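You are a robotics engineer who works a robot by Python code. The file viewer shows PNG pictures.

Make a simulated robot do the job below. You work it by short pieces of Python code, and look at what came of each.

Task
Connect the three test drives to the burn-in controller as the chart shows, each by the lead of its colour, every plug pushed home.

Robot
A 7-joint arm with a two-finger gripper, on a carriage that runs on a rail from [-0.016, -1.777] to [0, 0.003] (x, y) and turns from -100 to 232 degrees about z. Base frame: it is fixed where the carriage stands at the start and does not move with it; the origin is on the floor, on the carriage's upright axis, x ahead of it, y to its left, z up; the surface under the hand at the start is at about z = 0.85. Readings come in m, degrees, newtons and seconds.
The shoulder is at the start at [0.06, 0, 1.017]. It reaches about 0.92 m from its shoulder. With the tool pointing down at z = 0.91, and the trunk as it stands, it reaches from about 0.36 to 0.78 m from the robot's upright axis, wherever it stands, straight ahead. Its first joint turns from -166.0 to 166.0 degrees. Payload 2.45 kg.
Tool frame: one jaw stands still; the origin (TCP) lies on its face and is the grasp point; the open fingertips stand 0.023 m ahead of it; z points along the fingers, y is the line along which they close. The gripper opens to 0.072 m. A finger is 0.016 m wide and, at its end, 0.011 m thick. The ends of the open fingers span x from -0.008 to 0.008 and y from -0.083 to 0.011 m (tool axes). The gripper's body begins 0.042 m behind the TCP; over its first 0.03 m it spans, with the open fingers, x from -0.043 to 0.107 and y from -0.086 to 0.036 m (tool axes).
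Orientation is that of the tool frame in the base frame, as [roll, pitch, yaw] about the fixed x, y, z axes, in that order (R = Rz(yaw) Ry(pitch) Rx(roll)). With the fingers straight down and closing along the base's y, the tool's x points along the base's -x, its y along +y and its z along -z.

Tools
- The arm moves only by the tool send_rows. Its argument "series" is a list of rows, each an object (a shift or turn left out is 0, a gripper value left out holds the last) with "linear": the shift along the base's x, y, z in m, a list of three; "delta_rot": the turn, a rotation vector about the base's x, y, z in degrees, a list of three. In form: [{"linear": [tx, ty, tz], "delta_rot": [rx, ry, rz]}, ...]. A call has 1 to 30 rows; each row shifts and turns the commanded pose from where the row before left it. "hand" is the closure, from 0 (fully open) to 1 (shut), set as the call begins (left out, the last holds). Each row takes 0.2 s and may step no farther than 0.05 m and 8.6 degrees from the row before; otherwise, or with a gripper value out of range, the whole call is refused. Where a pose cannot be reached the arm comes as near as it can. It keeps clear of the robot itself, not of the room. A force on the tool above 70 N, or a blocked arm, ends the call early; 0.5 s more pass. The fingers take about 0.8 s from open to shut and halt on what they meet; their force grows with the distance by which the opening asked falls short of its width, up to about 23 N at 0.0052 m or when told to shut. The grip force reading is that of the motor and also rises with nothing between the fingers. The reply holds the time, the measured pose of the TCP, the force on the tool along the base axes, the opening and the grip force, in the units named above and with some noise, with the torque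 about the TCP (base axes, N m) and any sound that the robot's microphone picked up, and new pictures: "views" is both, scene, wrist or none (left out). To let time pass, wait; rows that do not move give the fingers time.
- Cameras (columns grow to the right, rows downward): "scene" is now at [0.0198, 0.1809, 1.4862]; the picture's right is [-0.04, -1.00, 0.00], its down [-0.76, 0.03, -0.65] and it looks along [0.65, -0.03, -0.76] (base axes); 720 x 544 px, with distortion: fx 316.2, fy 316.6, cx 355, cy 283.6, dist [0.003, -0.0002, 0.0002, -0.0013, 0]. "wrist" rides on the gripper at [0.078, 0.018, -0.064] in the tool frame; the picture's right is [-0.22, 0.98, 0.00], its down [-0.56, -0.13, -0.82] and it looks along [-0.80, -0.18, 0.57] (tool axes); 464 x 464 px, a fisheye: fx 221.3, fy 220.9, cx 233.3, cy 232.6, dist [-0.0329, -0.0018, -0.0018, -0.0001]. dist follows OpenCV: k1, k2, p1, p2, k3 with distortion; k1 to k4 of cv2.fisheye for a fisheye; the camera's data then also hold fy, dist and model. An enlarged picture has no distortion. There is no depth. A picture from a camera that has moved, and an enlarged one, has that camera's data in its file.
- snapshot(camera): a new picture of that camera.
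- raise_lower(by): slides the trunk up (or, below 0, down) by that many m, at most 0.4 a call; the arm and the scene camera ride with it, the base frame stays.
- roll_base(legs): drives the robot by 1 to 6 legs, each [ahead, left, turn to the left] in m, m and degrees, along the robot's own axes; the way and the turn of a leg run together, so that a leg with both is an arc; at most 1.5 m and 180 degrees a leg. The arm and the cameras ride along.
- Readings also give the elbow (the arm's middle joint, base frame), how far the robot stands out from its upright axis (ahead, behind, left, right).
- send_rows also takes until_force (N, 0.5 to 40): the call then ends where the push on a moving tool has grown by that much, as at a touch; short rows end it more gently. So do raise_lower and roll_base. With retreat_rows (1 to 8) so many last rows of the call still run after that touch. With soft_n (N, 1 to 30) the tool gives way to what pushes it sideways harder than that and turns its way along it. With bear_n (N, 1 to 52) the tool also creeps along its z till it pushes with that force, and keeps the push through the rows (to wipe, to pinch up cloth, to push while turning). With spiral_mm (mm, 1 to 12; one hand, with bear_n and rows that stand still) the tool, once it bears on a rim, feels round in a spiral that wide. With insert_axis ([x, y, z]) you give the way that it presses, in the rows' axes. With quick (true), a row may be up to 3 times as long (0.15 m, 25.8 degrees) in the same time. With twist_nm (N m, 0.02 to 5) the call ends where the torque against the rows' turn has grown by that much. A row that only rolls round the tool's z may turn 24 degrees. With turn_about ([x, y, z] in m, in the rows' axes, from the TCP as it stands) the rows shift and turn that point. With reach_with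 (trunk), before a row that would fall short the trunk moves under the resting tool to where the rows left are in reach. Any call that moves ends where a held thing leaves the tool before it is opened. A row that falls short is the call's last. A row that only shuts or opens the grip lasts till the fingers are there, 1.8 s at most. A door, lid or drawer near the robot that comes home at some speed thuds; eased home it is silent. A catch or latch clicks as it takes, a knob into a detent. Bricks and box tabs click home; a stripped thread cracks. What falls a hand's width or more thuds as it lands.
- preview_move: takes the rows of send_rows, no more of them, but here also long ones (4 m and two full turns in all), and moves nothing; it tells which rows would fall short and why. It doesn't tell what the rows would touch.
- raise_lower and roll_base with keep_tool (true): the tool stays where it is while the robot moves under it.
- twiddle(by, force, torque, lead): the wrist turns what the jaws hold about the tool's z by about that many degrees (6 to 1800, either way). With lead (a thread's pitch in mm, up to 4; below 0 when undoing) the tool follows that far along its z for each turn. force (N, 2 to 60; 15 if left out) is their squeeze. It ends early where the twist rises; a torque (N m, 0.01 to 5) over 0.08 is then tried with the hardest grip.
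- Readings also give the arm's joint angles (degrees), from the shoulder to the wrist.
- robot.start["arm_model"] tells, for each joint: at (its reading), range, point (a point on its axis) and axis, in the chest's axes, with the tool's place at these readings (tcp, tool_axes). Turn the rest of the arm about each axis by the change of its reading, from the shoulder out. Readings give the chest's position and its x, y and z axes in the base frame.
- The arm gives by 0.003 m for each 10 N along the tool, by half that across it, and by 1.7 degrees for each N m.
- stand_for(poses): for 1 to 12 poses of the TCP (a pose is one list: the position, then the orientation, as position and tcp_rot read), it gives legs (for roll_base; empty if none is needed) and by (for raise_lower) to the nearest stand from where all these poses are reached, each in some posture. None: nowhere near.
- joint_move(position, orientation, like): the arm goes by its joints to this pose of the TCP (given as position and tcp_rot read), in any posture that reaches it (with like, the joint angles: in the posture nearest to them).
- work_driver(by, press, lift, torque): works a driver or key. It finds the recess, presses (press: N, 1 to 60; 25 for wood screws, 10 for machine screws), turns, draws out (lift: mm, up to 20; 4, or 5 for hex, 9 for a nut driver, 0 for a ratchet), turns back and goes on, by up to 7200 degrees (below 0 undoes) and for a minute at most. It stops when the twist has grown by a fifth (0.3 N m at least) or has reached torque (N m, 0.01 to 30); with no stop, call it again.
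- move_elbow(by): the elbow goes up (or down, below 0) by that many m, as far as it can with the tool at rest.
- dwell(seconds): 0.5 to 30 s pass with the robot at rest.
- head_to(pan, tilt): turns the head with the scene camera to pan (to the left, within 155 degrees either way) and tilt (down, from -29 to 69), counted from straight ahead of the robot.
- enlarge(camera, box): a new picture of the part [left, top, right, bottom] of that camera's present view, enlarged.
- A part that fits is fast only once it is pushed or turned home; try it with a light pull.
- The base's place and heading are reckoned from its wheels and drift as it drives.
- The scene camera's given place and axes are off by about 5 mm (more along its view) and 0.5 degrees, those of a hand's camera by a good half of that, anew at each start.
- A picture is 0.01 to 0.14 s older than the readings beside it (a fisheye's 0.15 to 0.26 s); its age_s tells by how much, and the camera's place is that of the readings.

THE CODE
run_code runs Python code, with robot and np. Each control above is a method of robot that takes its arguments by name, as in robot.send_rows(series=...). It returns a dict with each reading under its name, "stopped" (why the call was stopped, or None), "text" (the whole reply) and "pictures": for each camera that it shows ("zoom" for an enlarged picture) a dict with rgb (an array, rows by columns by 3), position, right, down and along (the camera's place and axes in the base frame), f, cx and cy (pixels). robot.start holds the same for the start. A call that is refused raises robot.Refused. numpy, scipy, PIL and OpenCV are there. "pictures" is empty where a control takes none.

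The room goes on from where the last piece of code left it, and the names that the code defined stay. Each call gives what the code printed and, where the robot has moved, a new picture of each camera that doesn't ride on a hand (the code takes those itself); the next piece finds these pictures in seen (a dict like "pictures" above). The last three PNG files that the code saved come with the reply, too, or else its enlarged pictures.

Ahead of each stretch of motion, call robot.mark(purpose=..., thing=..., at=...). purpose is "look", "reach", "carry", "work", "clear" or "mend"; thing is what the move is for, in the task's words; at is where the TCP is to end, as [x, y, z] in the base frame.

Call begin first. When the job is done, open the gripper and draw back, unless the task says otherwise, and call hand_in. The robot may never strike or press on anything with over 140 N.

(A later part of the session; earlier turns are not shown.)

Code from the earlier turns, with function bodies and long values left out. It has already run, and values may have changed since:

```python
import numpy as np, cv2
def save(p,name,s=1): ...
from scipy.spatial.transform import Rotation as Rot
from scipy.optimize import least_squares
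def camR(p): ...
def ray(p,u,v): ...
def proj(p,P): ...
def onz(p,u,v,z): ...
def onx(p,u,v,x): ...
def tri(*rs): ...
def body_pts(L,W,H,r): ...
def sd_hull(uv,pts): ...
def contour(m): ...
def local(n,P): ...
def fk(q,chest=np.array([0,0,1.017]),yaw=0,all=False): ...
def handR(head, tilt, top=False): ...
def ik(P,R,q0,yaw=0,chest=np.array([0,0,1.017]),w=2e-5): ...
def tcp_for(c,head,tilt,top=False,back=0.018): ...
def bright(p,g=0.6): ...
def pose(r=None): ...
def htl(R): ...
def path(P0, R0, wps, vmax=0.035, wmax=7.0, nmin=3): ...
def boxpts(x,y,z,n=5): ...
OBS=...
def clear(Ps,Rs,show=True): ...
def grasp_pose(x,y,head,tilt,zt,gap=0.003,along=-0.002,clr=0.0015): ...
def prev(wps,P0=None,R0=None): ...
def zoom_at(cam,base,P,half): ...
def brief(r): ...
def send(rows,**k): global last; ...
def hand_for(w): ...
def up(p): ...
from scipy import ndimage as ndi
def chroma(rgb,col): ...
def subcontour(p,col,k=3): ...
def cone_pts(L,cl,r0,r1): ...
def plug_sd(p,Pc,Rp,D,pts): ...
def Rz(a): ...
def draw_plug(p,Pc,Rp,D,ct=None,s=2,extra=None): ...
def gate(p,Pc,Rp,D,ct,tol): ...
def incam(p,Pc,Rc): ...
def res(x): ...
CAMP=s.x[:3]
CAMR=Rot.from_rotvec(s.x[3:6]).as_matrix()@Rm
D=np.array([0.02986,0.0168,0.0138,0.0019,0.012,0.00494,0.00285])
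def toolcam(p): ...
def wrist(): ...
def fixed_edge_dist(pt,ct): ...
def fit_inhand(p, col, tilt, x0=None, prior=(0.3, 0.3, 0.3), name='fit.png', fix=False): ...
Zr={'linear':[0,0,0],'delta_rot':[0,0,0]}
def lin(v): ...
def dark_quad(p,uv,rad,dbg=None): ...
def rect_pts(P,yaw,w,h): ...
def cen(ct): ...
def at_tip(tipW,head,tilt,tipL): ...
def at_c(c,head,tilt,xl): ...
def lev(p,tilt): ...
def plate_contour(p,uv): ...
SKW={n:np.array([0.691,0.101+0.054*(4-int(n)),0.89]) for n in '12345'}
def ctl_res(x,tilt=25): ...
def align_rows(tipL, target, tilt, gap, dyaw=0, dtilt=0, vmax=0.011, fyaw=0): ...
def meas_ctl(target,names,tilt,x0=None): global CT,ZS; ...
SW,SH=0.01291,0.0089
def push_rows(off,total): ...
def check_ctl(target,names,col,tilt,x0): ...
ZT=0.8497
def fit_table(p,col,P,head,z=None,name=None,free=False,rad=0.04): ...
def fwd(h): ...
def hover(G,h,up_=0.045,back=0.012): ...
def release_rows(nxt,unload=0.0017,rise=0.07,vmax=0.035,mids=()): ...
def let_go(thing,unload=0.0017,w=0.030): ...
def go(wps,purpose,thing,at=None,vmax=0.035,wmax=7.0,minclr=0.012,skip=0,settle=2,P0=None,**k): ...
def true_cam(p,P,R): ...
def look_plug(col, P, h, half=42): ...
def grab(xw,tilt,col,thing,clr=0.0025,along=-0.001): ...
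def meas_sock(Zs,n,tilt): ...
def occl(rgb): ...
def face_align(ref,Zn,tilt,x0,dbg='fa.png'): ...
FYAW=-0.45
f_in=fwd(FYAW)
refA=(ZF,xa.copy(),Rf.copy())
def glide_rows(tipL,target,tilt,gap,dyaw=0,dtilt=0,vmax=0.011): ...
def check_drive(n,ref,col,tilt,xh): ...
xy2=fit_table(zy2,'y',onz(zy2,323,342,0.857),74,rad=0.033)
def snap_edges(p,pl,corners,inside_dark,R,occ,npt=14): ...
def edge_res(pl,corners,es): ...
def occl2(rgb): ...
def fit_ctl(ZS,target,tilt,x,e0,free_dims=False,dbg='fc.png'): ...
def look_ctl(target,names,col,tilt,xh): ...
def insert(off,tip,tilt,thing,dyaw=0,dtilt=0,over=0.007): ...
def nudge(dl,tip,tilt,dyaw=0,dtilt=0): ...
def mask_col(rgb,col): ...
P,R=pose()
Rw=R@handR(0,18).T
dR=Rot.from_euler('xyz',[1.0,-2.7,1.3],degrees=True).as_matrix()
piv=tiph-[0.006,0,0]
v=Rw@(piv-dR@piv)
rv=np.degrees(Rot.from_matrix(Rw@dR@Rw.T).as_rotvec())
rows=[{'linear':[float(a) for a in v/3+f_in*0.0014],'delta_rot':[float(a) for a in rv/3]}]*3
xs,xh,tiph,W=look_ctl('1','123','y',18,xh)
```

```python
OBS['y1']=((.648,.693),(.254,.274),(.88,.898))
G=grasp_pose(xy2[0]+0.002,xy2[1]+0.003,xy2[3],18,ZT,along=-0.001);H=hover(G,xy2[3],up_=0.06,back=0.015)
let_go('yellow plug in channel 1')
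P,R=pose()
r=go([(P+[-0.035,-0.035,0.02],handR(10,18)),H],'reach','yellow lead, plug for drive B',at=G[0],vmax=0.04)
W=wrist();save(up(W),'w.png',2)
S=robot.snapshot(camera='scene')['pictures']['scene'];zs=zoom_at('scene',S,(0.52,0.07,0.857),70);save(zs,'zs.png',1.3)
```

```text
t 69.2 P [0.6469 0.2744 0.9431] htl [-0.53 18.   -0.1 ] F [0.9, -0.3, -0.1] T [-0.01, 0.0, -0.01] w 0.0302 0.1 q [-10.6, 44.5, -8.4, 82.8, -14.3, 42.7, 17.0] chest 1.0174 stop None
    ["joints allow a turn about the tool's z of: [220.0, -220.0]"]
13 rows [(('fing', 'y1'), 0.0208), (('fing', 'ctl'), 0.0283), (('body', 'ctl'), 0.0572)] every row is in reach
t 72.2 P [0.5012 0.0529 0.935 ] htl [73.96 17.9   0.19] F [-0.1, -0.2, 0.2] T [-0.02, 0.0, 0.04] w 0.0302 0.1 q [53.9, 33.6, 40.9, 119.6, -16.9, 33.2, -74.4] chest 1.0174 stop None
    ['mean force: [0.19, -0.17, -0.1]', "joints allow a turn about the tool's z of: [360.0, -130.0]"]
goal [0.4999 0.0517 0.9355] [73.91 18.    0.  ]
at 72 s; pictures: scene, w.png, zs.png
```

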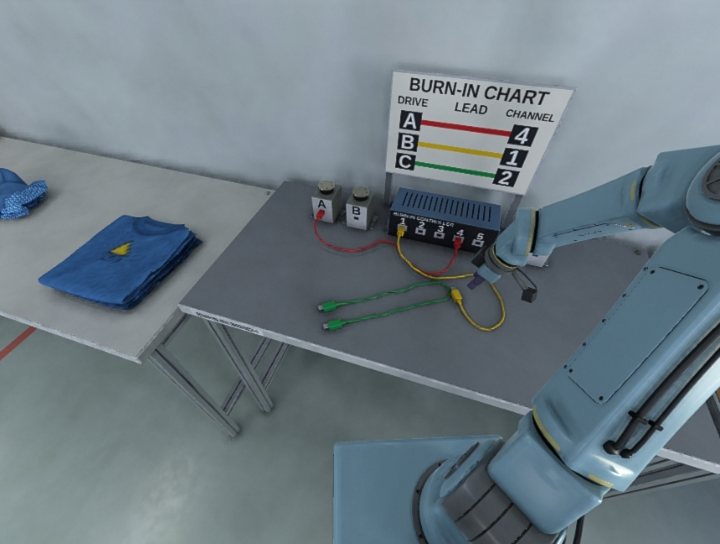

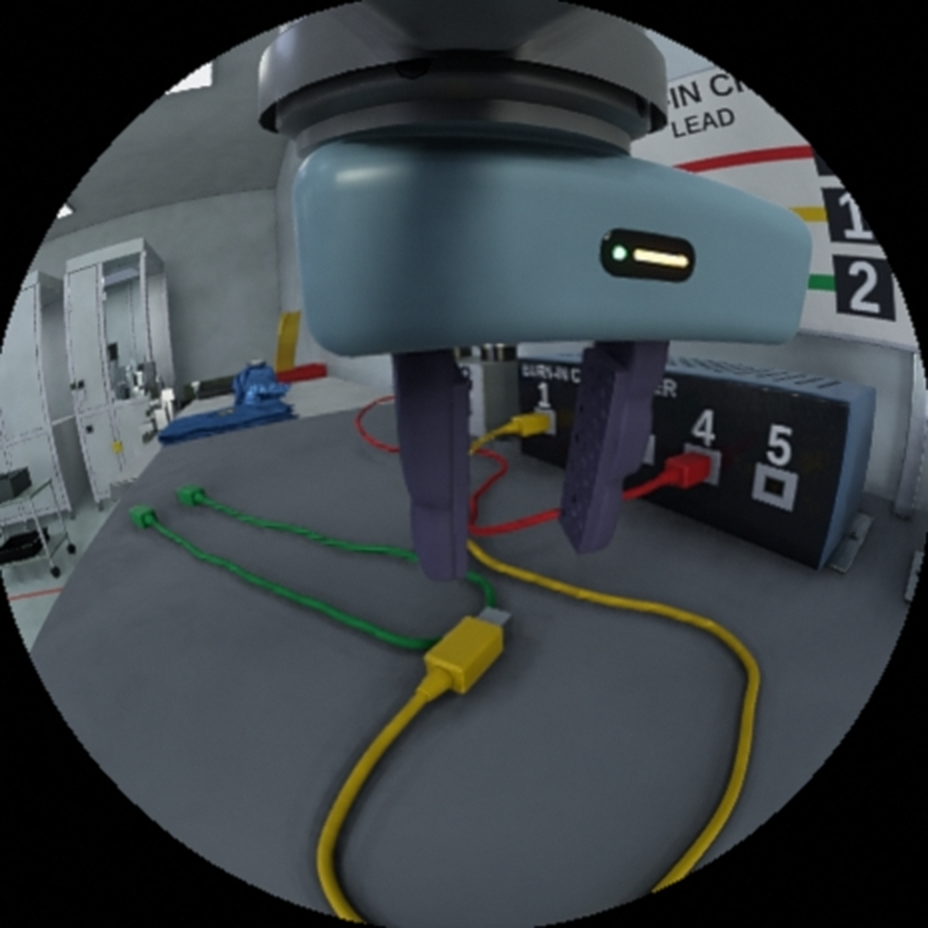

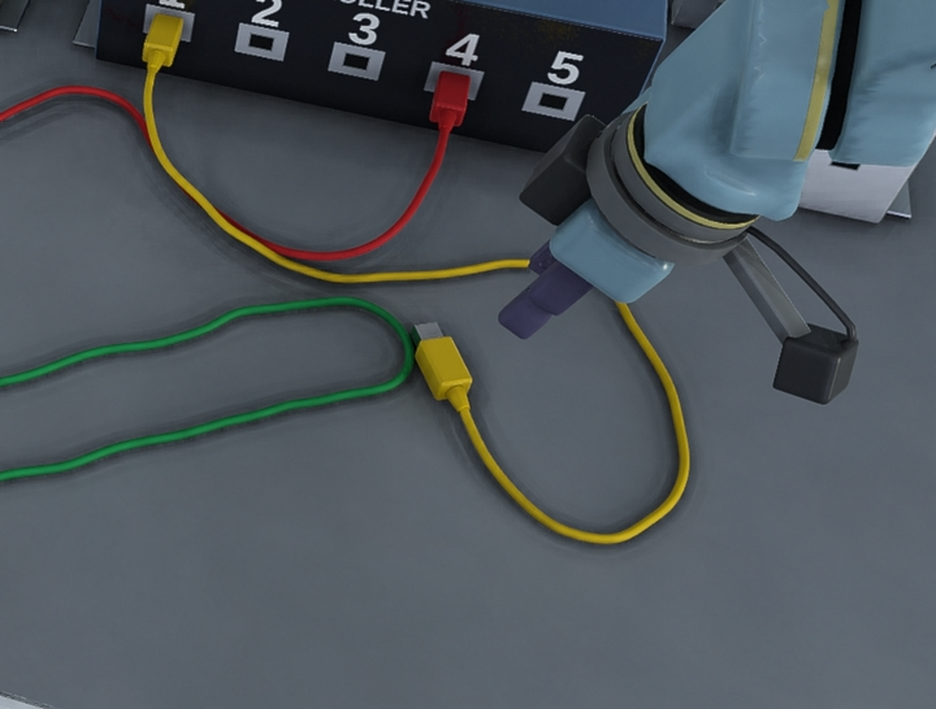

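```python
Pn,Rn=pose();Wt=true_cam(W,Pn,Rn)
c=onz(Wt,463.5-465/2,463.5-655/2,0.856);a=onz(Wt,463.5-497/2,463.5-618/2,0.858);b=onz(Wt,463.5-425/2,463.5-693/2,0.857)
h=np.degrees(np.arctan2(*(a-b)[1::-1]));print(c,h)
xw,W=look_plug('y',c,h,half=45)
Zp=true_cam(zoom_at('wrist',W,xw[:3],60),Pn,Rn)
def topview(p,c,h,z,half=0.06,px=0.00015):
    u,v=np.meshgrid(np.arange(half,-half,-px),np.arange(half,-half,-px))
    Q=np.stack([v.ravel(),u.ravel(),0*u.ravel()],1)@Rz(h).T+[c[0],c[1],z]
    uv=proj(p,Q).reshape(*u.shape,2).astype(np.float32)
    im=cv2.remap(bright(p,0.8),uv[...,0],uv[...,1],cv2.INTER_LINEAR)
    def rect(x0,x1,y0,y1,col): cv2.rectangle(im,(int((half-y0)/px),int((half-x0)/px)),(int((half-y1)/px),int((half-x1)/px)),col,1)
    rect(-.015,.015,-.0085,.0085,(0,255,255));rect(-.009,.007,.0115,.0225,(255,0,255));rect(-.009,.007,-.0185,-.0295,(255,0,255))
    return im
zs2=zoom_at('scene',S,xw[:3],30);xsn=fit_table(zs2,'y',xw[:2],xw[3],rad=0.033)
save(np.concatenate([topview(Zp,xw,xw[3],xw[2]-0.005),topview(zs2,xsn,xsn[3],xsn[2]-0.005)],1),'tv.png')
```

```text
[0.5113 0.0803 0.856 ] 28.012640278334008
plug [ 0.5123  0.0827  0.8548 27.9841] n 248 res 0.38
plug [ 0.5095  0.0807  0.8567 27.6726] n 169 res 0.14
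at 72 s; pictures: fp.png, tv.png
```

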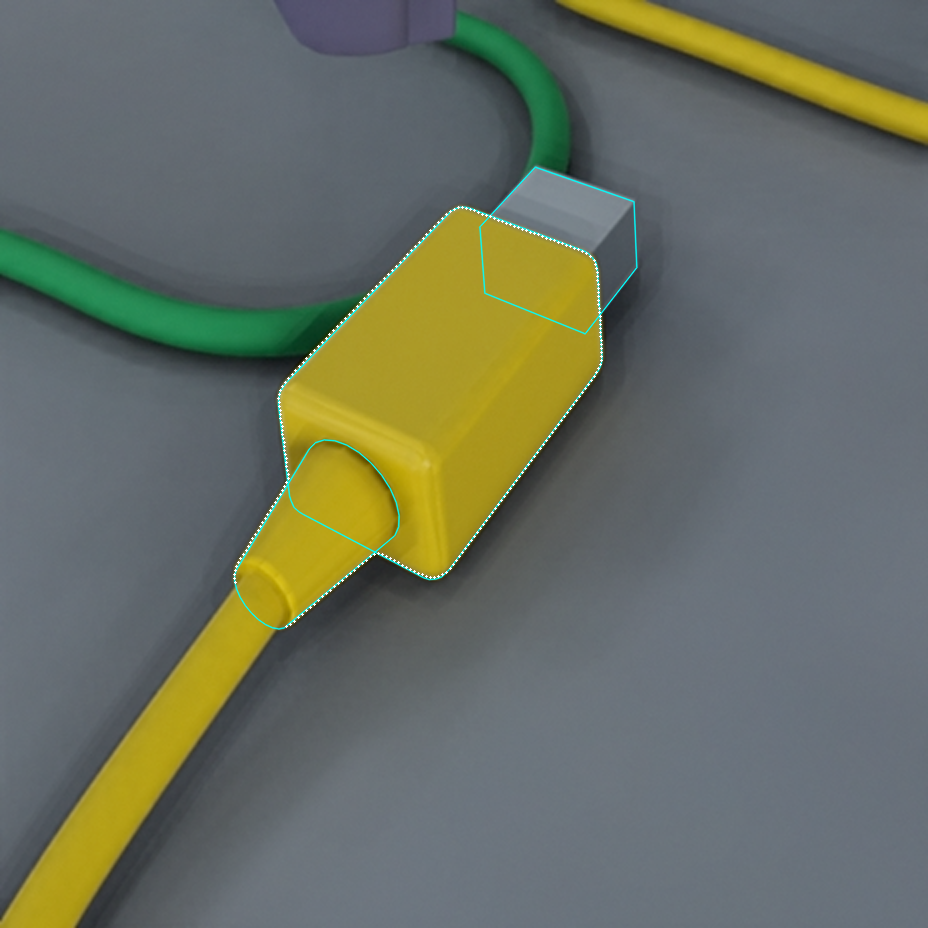

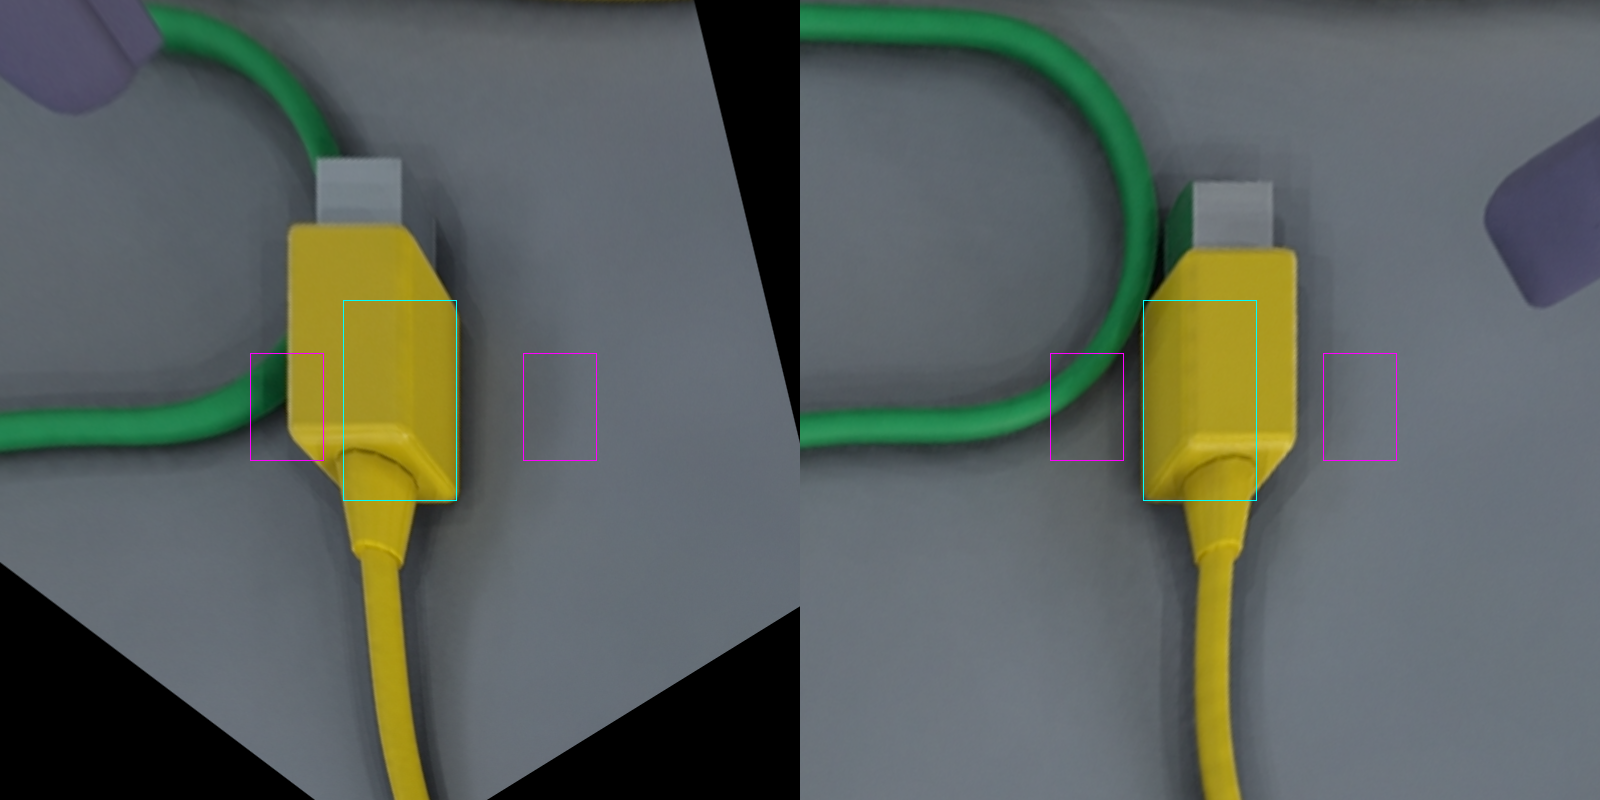

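```python
def grab(xw,tilt,col,thing,clr=0.0025,along=-0.001,gap=0.003,pre=0.016,vmax=0.016,check=False):
    G=grasp_pose(xw[0],xw[1],xw[3],tilt,xw[2]-0.007,gap=gap,along=along,clr=clr)
    go([(G[0]+[0,0,pre],G[1]),G],'reach',thing,vmax=vmax,minclr=-1,settle=2 if check else 1)
    x0=np.r_[handR(0,tilt)@[0,-0.0088,0.023]+[-along,0,0.007-clr-0.008*np.sin(np.radians(tilt))],0,0,0]
    if check:
        W=wrist();Z=zoom_at('wrist',toolcam(W),(-0.002,-0.0085,0.018),50);return fit_inhand(Z,col,tilt,x0=x0-[0,gap,0])
    r=send([lin(-G[1][:,1]*(gap-0.0003)),Zr,Zr,Zr],hand=1.0)
    W=wrist();Z=zoom_at('wrist',toolcam(W),(-0.002,-0.0085,0.018),50)
    return fit_inhand(Z,col,tilt,x0=x0)
xh,tiph=grab(xw,20,'y','yellow lead, plug for drive B',clr=0.003,along=-0.004,gap=0.0035,pre=0.022,check=True)
```

```text
10 rows [(('fing', 'table'), 0.0008), (('cam', 'table'), 0.0435), (('body', 'table'), 0.0574)] every row is in reach
t 74.7 P [0.4953 0.0865 0.8773] htl [28.2  20.    0.28] F [-0.5, 0.2, 0.2] T [-0.04, -0.02, -0.03] w 0.0302 0.0 q [26.6, 32.6, 15.0, 129.6, 4.4, 0.4, -28.0] chest 1.0175 stop None
    ['mean force: [0.29, 0.29, -0.52]', "joints allow a turn about the tool's z of: [360.0, -310.0]"]
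goal [0.4962 0.0877 0.8752] [27.98 20.    0.  ]
Traceback (most recent call last):
  File "code49", line 11, in <module>
    xh,tiph=grab(xw,20,'y','yellow lead, plug for drive B',clr=0.003,along=-0.004,gap=0.0035,pre=0.022,check=True)
            ~~~~^^^^^^^^^^^^^^^^^^^^^^^^^^^^^^^^^^^^^^^^^^^^^^^^^^^^^^^^^^^^^^^^^^^^^^^^^^^^^^^^^^^^^^^^^^^^^^^^^^
  File "code49", line 7, in grab
    W=wrist();Z=zoom_at('wrist',toolcam(W),(-0.002,-0.0085,0.018),50);return fit_inhand(Z,col,tilt,x0=x0-[0,gap,0])
                                                                                                      ~~^~~~~~~~~~
ValueError: operands could not be broadcast together with shapes (6,) (3,)
at 75 s; pictures: scene, 242_zoom.png
```

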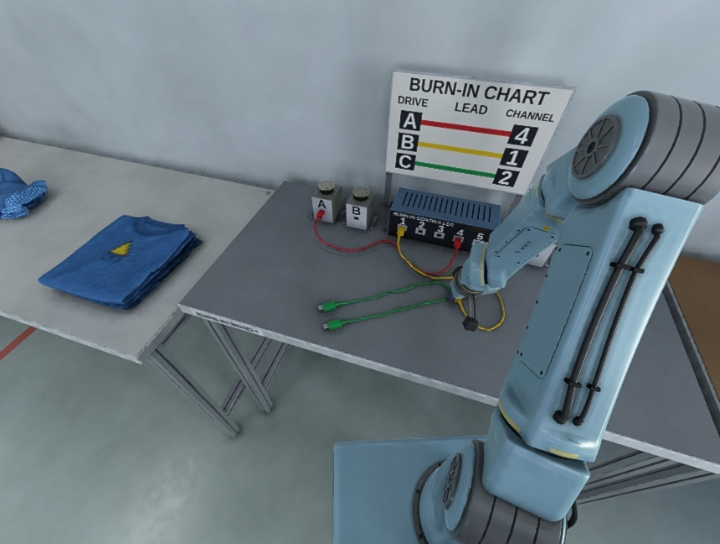

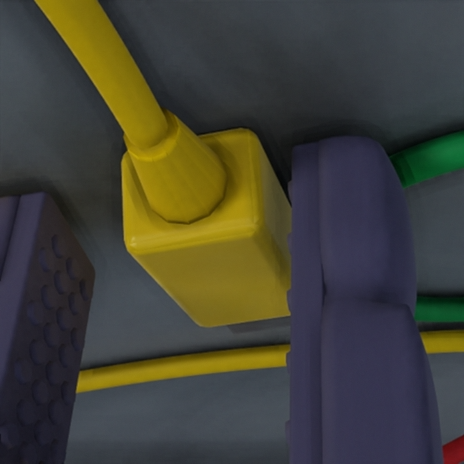

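```python
W=wrist();Z=zoom_at('wrist',toolcam(W),(-0.002,-0.0085,0.018),50)
x0=np.r_[handR(0,20)@[0,-0.0088,0.023]+[0.004,-0.0035,0.001],0,0,0]
xh,tiph=fit_inhand(Z,'y',20,x0=x0,name='fit0.png')
gap=-xh[1]-0.0089;low=(handR(0,20)@[.008,0,.023])[2]-(xh[2]-0.007);print('gap',gap,'clr',low)
assert 0<gap<0.007 and abs(xh[5])<2
r=send([lin(-pose()[1][:,1]*gap+[0,0,min(0,0.003-low)]),Zr,Zr,Zr],hand=1.0)
W=wrist();Z=zoom_at('wrist',toolcam(W),(-0.002,-0.0085,0.018),50)
xh[1]=-0.0089;xh,tiph=fit_inhand(Z,'y',20,x0=xh)
```

```text
plug centre [ 13.0429 -12.3036 -20.2737] rpy [-0.43 -0.09 -0.84] tip [ 39.97   -12.6992 -20.2319] n 202 res 0.18
gap 0.003403603271017021 clr 0.0029245682677049543
t 75.6 P [0.4952 0.083  0.8764] htl [28.2  20.    0.28] F [-0.4, 0.1, 0.9] T [0.04, 0.01, -0.03] w 0.0157 22.7 q [27.3, 32.7, 15.2, 129.5, 4.1, 0.6, -28.3] chest 1.0174 stop None
    ['mean force: [0.18, -0.25, 0.57]', "joints allow a turn about the tool's z of: [360.0, -310.0]"]
plug centre [ 13.8499  -9.0881 -20.5973] rpy [-0.63  0.01 -0.59] tip [ 40.7785  -9.3631 -20.6033] n 166 res 0.18
at 76 s; pictures: scene, fit0.png, fit.png
```

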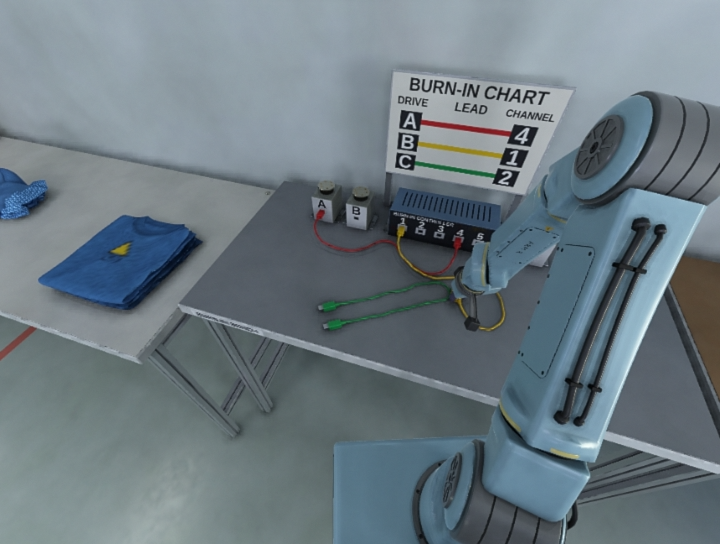

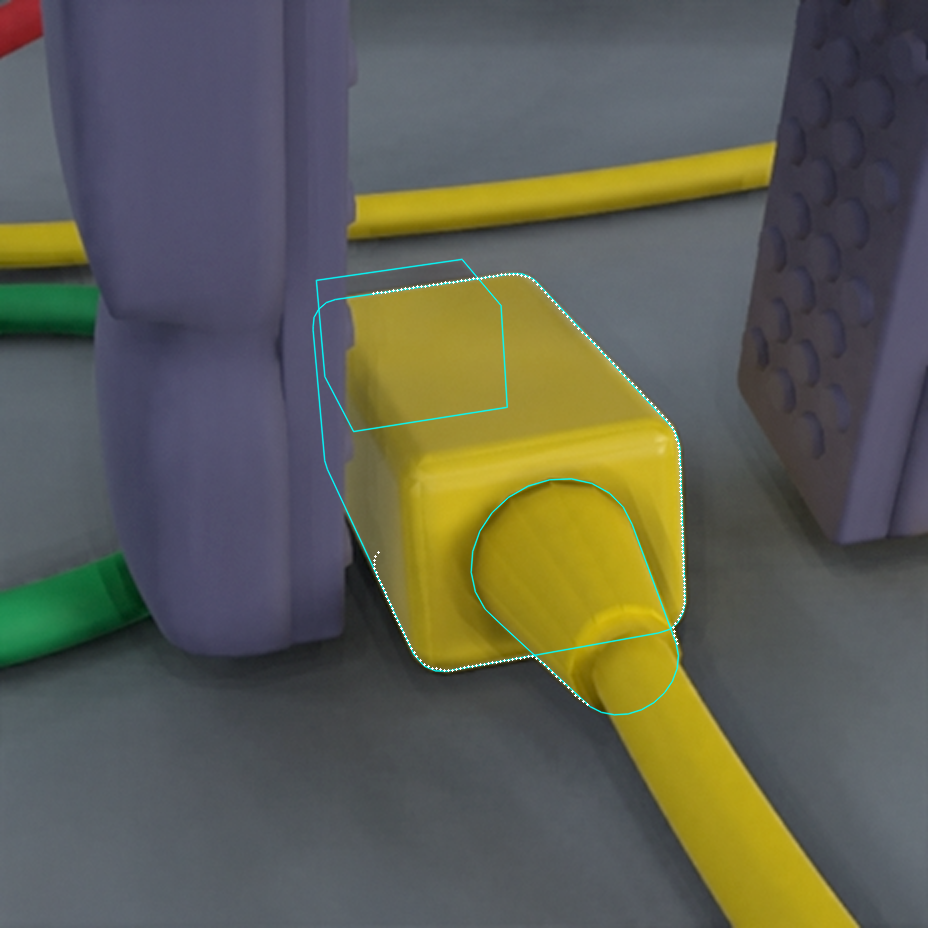

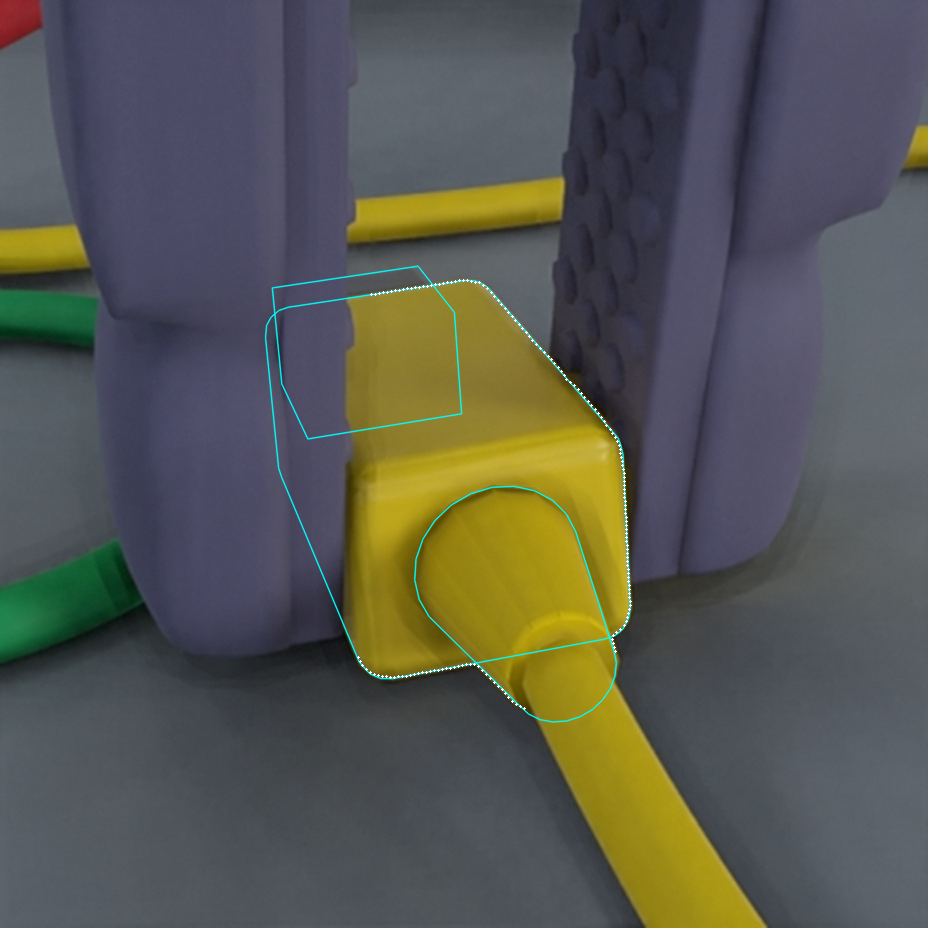

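```python
SKW['B']=np.array([0.6955,0.4058,0.8888]);SKW['A']=np.array([0.696,0.5152,0.8888])
def sock_corner(Zs,tilt,x,R0):
    # refine y,z from the visible edges of the mouth, at the given distance x
    pl=lev(Zs,tilt);occ=occl2(Zs['rgb']);x=np.array(x)
    for Rm_ in (0.0012,0.0005):
        cs=lambda y:rect_pts([0,0,0],0,SW,SH)@R0.T+[x[0],y[0],y[1]]
        es=snap_edges(Zs,pl,cs(x[1:]),True,Rm_*Zs['f']/(x[0]+0.1),occ,npt=30);es=[(i,e) for i,e in es if i in(0,1)]
        s=least_squares(lambda y:np.r_[edge_res(pl,cs(y),es),(y-x[1:])*300],x[1:],loss='cauchy',f_scale=0.7,x_scale=1e-3);x[1:]=s.x
    im=cv2.resize(bright(Zs,0.8),None,fx=2,fy=2,interpolation=cv2.INTER_CUBIC)
    cv2.polylines(im,[(((proj(pl,cs(x[1:]))+.5)*2-.5)*16).astype(np.int32)],True,(0,255,255),1,cv2.LINE_AA,4)
    for i,e in es:cv2.circle(im,tuple(np.round((e+.5)*2-.5).astype(int)),2,(255,0,255),-1)
    save(up(im),'sc.png');print('corner fit',x*1000,[sum(i==k for i,e in es) for k in(0,1)]);return x
def look_drive(n,ref,col,tilt,xh,corner=True):
    xs,xh,tip,W=check_drive(n,ref,col,tilt,xh)
    if corner:
        Pn,Rn=pose();Rw=Rn@handR(0,tilt).T
        Zs=zoom_at('wrist',lev(W,tilt),xs,30);xs=sock_corner(Zs,tilt,xs,Rw.T@Rz(FYAW));print('tip->socket (corner)',(xs-tip)*1000)
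    return xs,xh,tip,W
goal=at_tip(SKW['B']+[-0.007,0,0],FYAW,20,tiph)
wps=[at_c((0.514,0.088,0.893),27,20,xh),at_c((0.555,0.25,0.94),13,20,xh),at_c((0.625,0.392,0.905),1,20,xh),goal]
r=go(wps,'carry','yellow lead, plug for drive B',vmax=0.03,wmax=6.5,skip=3)
xs,xh,tiph,W=look_drive('B',refA,'y',20,xh)
```

```text
17 rows [(('fing', 'B'), 0.0267), (('fing', 'table'), 0.0351), (('fing', 'Bd'), 0.0417)] every row is in reach
t 79.6 P [0.6512 0.4139 0.9069] htl [-0.2  20.3  -0.28] F [0.2, -0.5, -1.4] T [-0.02, 0.02, 0.0] w 0.0157 22.8 q [-27.3, 59.0, -23.2, 62.5, -3.5, 52.1, 17.9] chest 1.0175 stop None
    ['mean force: [0.33, 0.27, -0.19]', "joints allow a turn about the tool's z of: [190.0, -220.0]"]
goal [0.6478 0.4155 0.9094] [-0.45 20.    0.  ]
plug centre [ 15.0008  -9.3514 -21.2704] rpy [-0.58 -0.69  0.02] tip [ 41.9288  -9.3409 -20.9442] n 168 res 0.32
face socket [ 25.8654  -7.0061 -13.0188] drot [ -2.5593   5.4927 -25.1449] n 6072 world [0.6771 0.4067 0.8941]
tip->socket [-16.0634   2.3347   7.9254]
corner fit [ 25.8654  -7.0061 -13.0188] [0, 0]
tip->socket (corner) [-16.0634   2.3347   7.9254]
at 80 s; pictures: scene, fit.png, fa.png, sc.png
```

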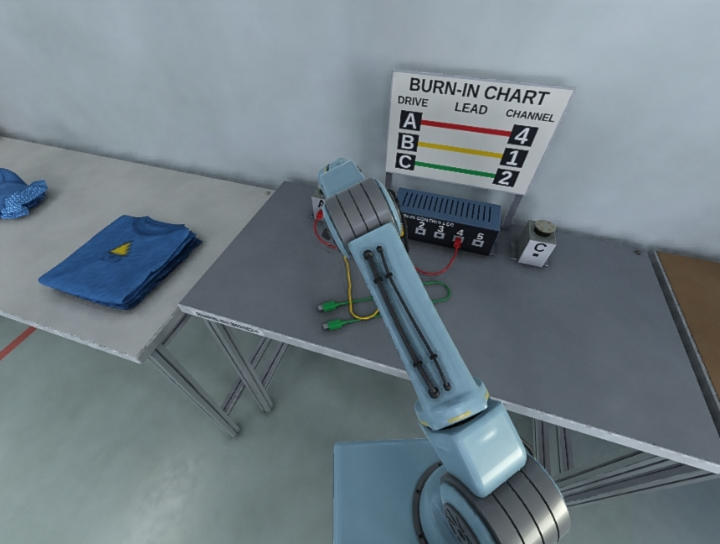

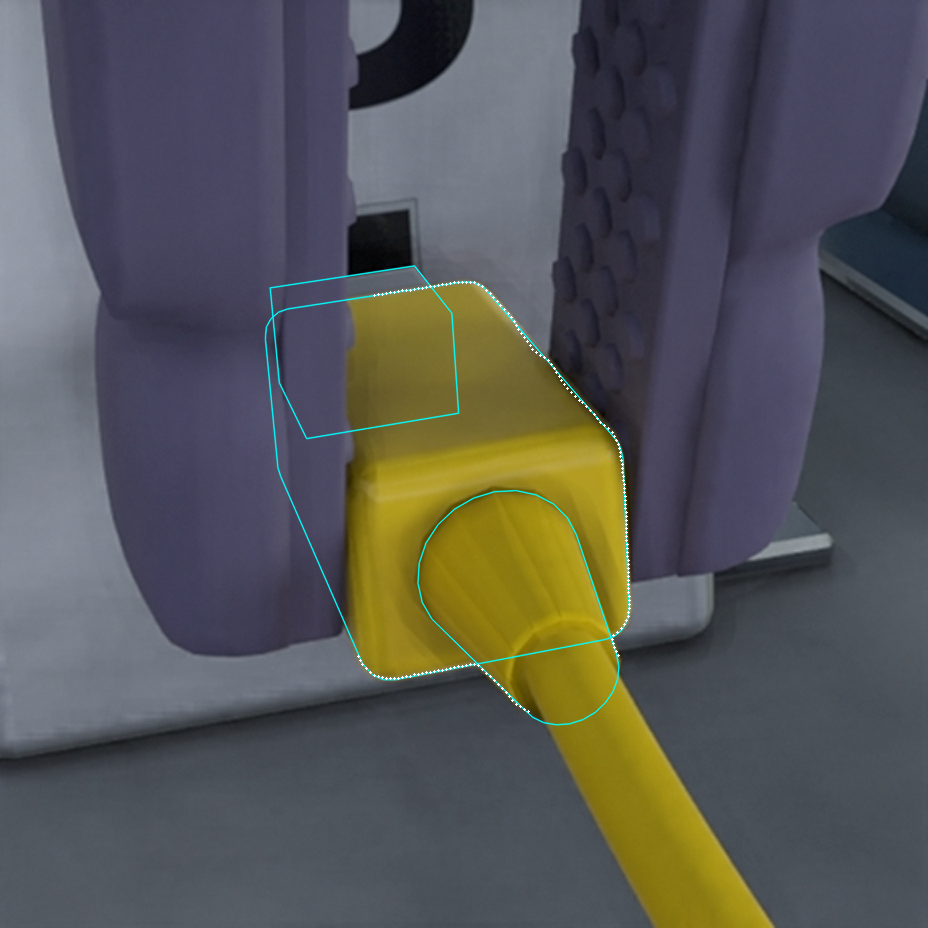

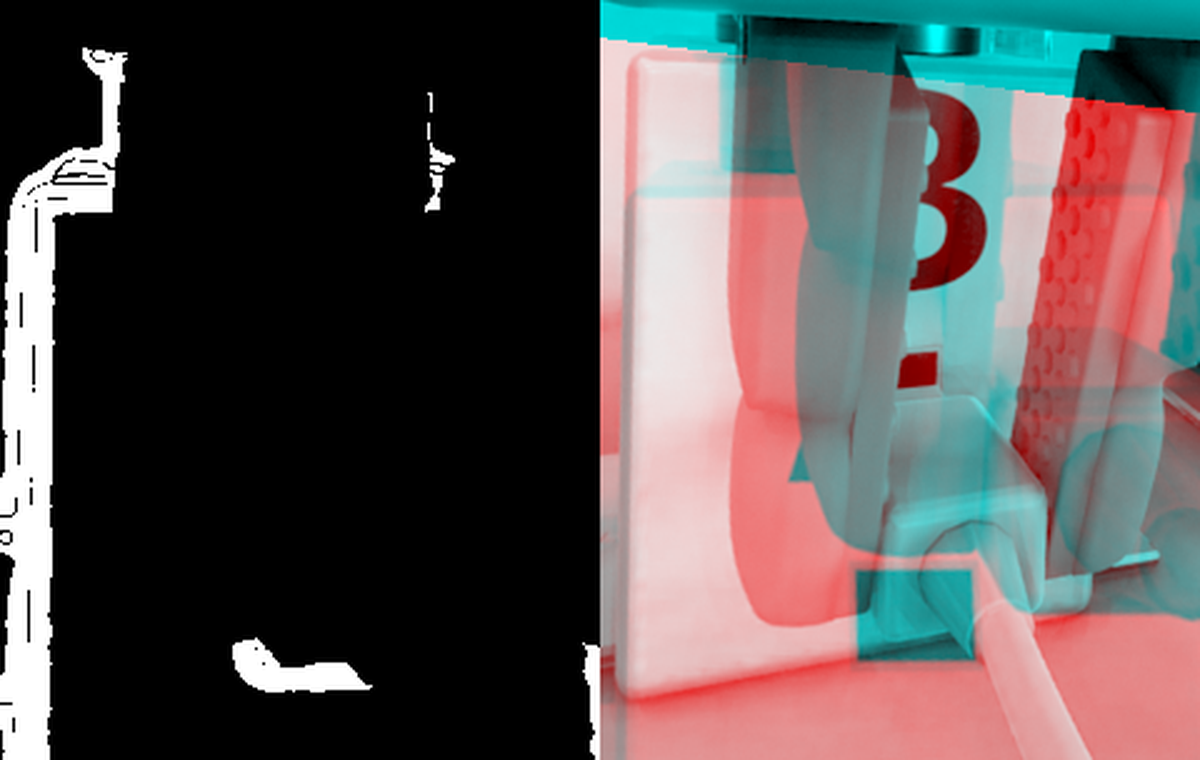

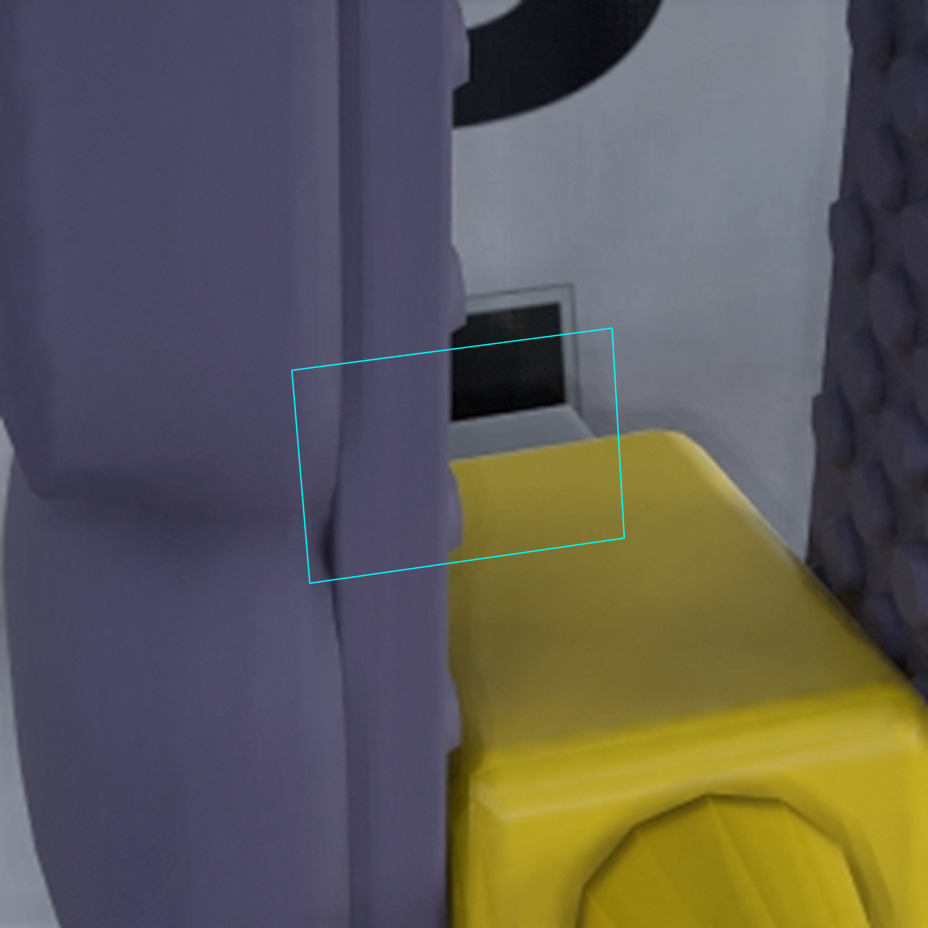

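```python
def fit_inhand(p,col,tilt,x0=None,name='fit.png',held=True):
    Rl=handR(0,tilt);pt=incam(p,Rl@CAMP,Rl@CAMR)
    ct=subcontour(p,col);dn,du=fixed_edge_dist(toolcam(p),ct);ct=ct[~((dn<0.011*p['f'])&(du>-0.01*p['f']))]
    x=np.array(x0,float);E=lambda x:Rot.from_euler('xyz',x[3:],degrees=True).as_matrix()
    for tol,sc,pw in ((25,8,30),(12,3,10),(5,1.2,1),(2.5,0.5,1)):
        g=gate(pt,x[:3],E(x),D,ct,tol);d0=plug_sd(pt,x[:3],E(x),D,g)
        def f(x):
            pr=np.r_[pw*0.4*(x[3]+0.2),pw*0.4*x[4],(3 if held else 0.3)*pw*(x[5]-0.25),((x[1]+0.00887)*2e4 if held else 0)]
            return np.r_[plug_sd(pt,x[:3],E(x),D,g),np.repeat(pr/4,16)]
        s=least_squares(f,x,loss='soft_l1',f_scale=sc,x_scale=[1e-3]*3+[1]*3);x=s.x
    if name: save(up(draw_plug(pt,x[:3],E(x),D,g)),name)
    tip=x[:3]+E(x)@[D[0]/2+0.012,0,0]
    print('plug centre',x[:3]*1000,'rpy',np.round(x[3:],2),'tip',tip*1000,'n',len(g),'res',round(float(np.median(abs(s.fun[:len(g)]))),2))
    return x,tip
def face_align(ref,Zn,tilt,x0,dbg='fa.png'):
    Zr_,xr_,Rr,tr=ref;Pn,Rn=pose();Rw=Rn@handR(0,tilt).T;R0=Rw.T@Rz(FYAW)
    uu,vv=np.meshgrid(np.arange(-.036,.036,.0003),np.arange(-.043,.048,.0003));Q=np.stack([0*uu.ravel(),uu.ravel(),vv.ravel()],1)
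    def samp(img,uv,cv=np.nan): return ndi.map_coordinates(img,[uv[:,1],uv[:,0]],order=1,cval=cv)
    pr=lev(Zr_,tr);u1=proj(pr,Q@Rr.T+xr_);pl=lev(Zn,tilt);o1=occl(Zr_['rgb']);o2=occl(Zn['rgb'])
    rim=(abs(Q[:,1])>0.026)|(Q[:,2]<-0.033)|(Q[:,2]>0.039)
    x=np.r_[x0,0,0,0];T=lambda x:Q@(Rot.from_rotvec(np.radians(x[3:6])).as_matrix()@R0).T+x[:3]
    g1=np.log(Zr_['rgb'].astype(float).mean(2)+15);g2=np.log(Zn['rgb'].astype(float).mean(2)+15);k=Zn['f']/Zr_['f']*np.linalg.norm(xr_-pr['position'])/np.linalg.norm(x0-pl['position'])
    for sg in (6,3.5,2,1.2):
        a=ndi.gaussian_filter(g1,sg)-ndi.gaussian_filter(g1,sg*3);b=ndi.gaussian_filter(g2,sg*k)-ndi.gaussian_filter(g2,sg*3*k)
        I1=samp(a,u1);ok=rim&(samp(ndi.binary_dilation(o2,iterations=int(sg*2)).astype(float),proj(pl,T(x)),1)<.01)&(samp(ndi.binary_dilation(o1,iterations=int(sg*2)).astype(float),u1,1)<.01)&np.isfinite(I1)&(abs(I1)>0.012)
        f=lambda x:np.r_[np.nan_to_num(samp(b,proj(pl,T(x)[ok]))-I1[ok]),np.repeat(0.06*x[3:6],100)]
        s=least_squares(f,x,loss='soft_l1',f_scale=0.03,x_scale=[1e-3]*3+[.5]*3,jac=lambda x:np.stack([(f(x+e)-f(x-e))/(2*e.sum()) for e in np.diag([5e-5]*3+[.02]*3)],1));x=s.x
    if dbg:
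        A=np.nan_to_num(samp(g1,u1)).reshape(uu.shape);B=np.nan_to_num(samp(g2,proj(pl,T(x)))).reshape(uu.shape)
        n=lambda A:np.clip((A-3.3)/2,0,1)*255
        im=np.concatenate([np.stack([n(A),n(B),n(B)],2),np.stack([ok.reshape(uu.shape)*255]*3,2)],1)[::-1,::-1];save(im,dbg,2.5)
    print('face socket',x[:3]*1000,'drot',x[3:],'n',ok.sum(),'world',Pn+Rw@x[:3]);return x[:3]
refA=(*refA[:3],35)
xh=np.array([0.013,-0.00887,-0.0202,-0.4,0,0.2])
xs,xh,tiph,W=look_drive('B',refA,'y',20,xh)
```

```text
plug centre [ 13.9117  -8.9522 -20.7085] rpy [-0.44 -0.02 -0.01] tip [ 40.8417  -8.9552 -20.6977] n 167 res 0.38
face socket [ 46.8     -9.1983 -18.136 ] drot [-0.0385  2.4974 -0.3223] n 10283 world [0.6981 0.4044 0.8891]
tip->socket [ 5.9583 -0.243   2.5616]
corner fit [ 46.8     -9.1983 -18.136 ] [0, 0]
tip->socket (corner) [ 5.9583 -0.243   2.5616]
at 80 s; pictures: fit.png, fa.png, sc.png
```

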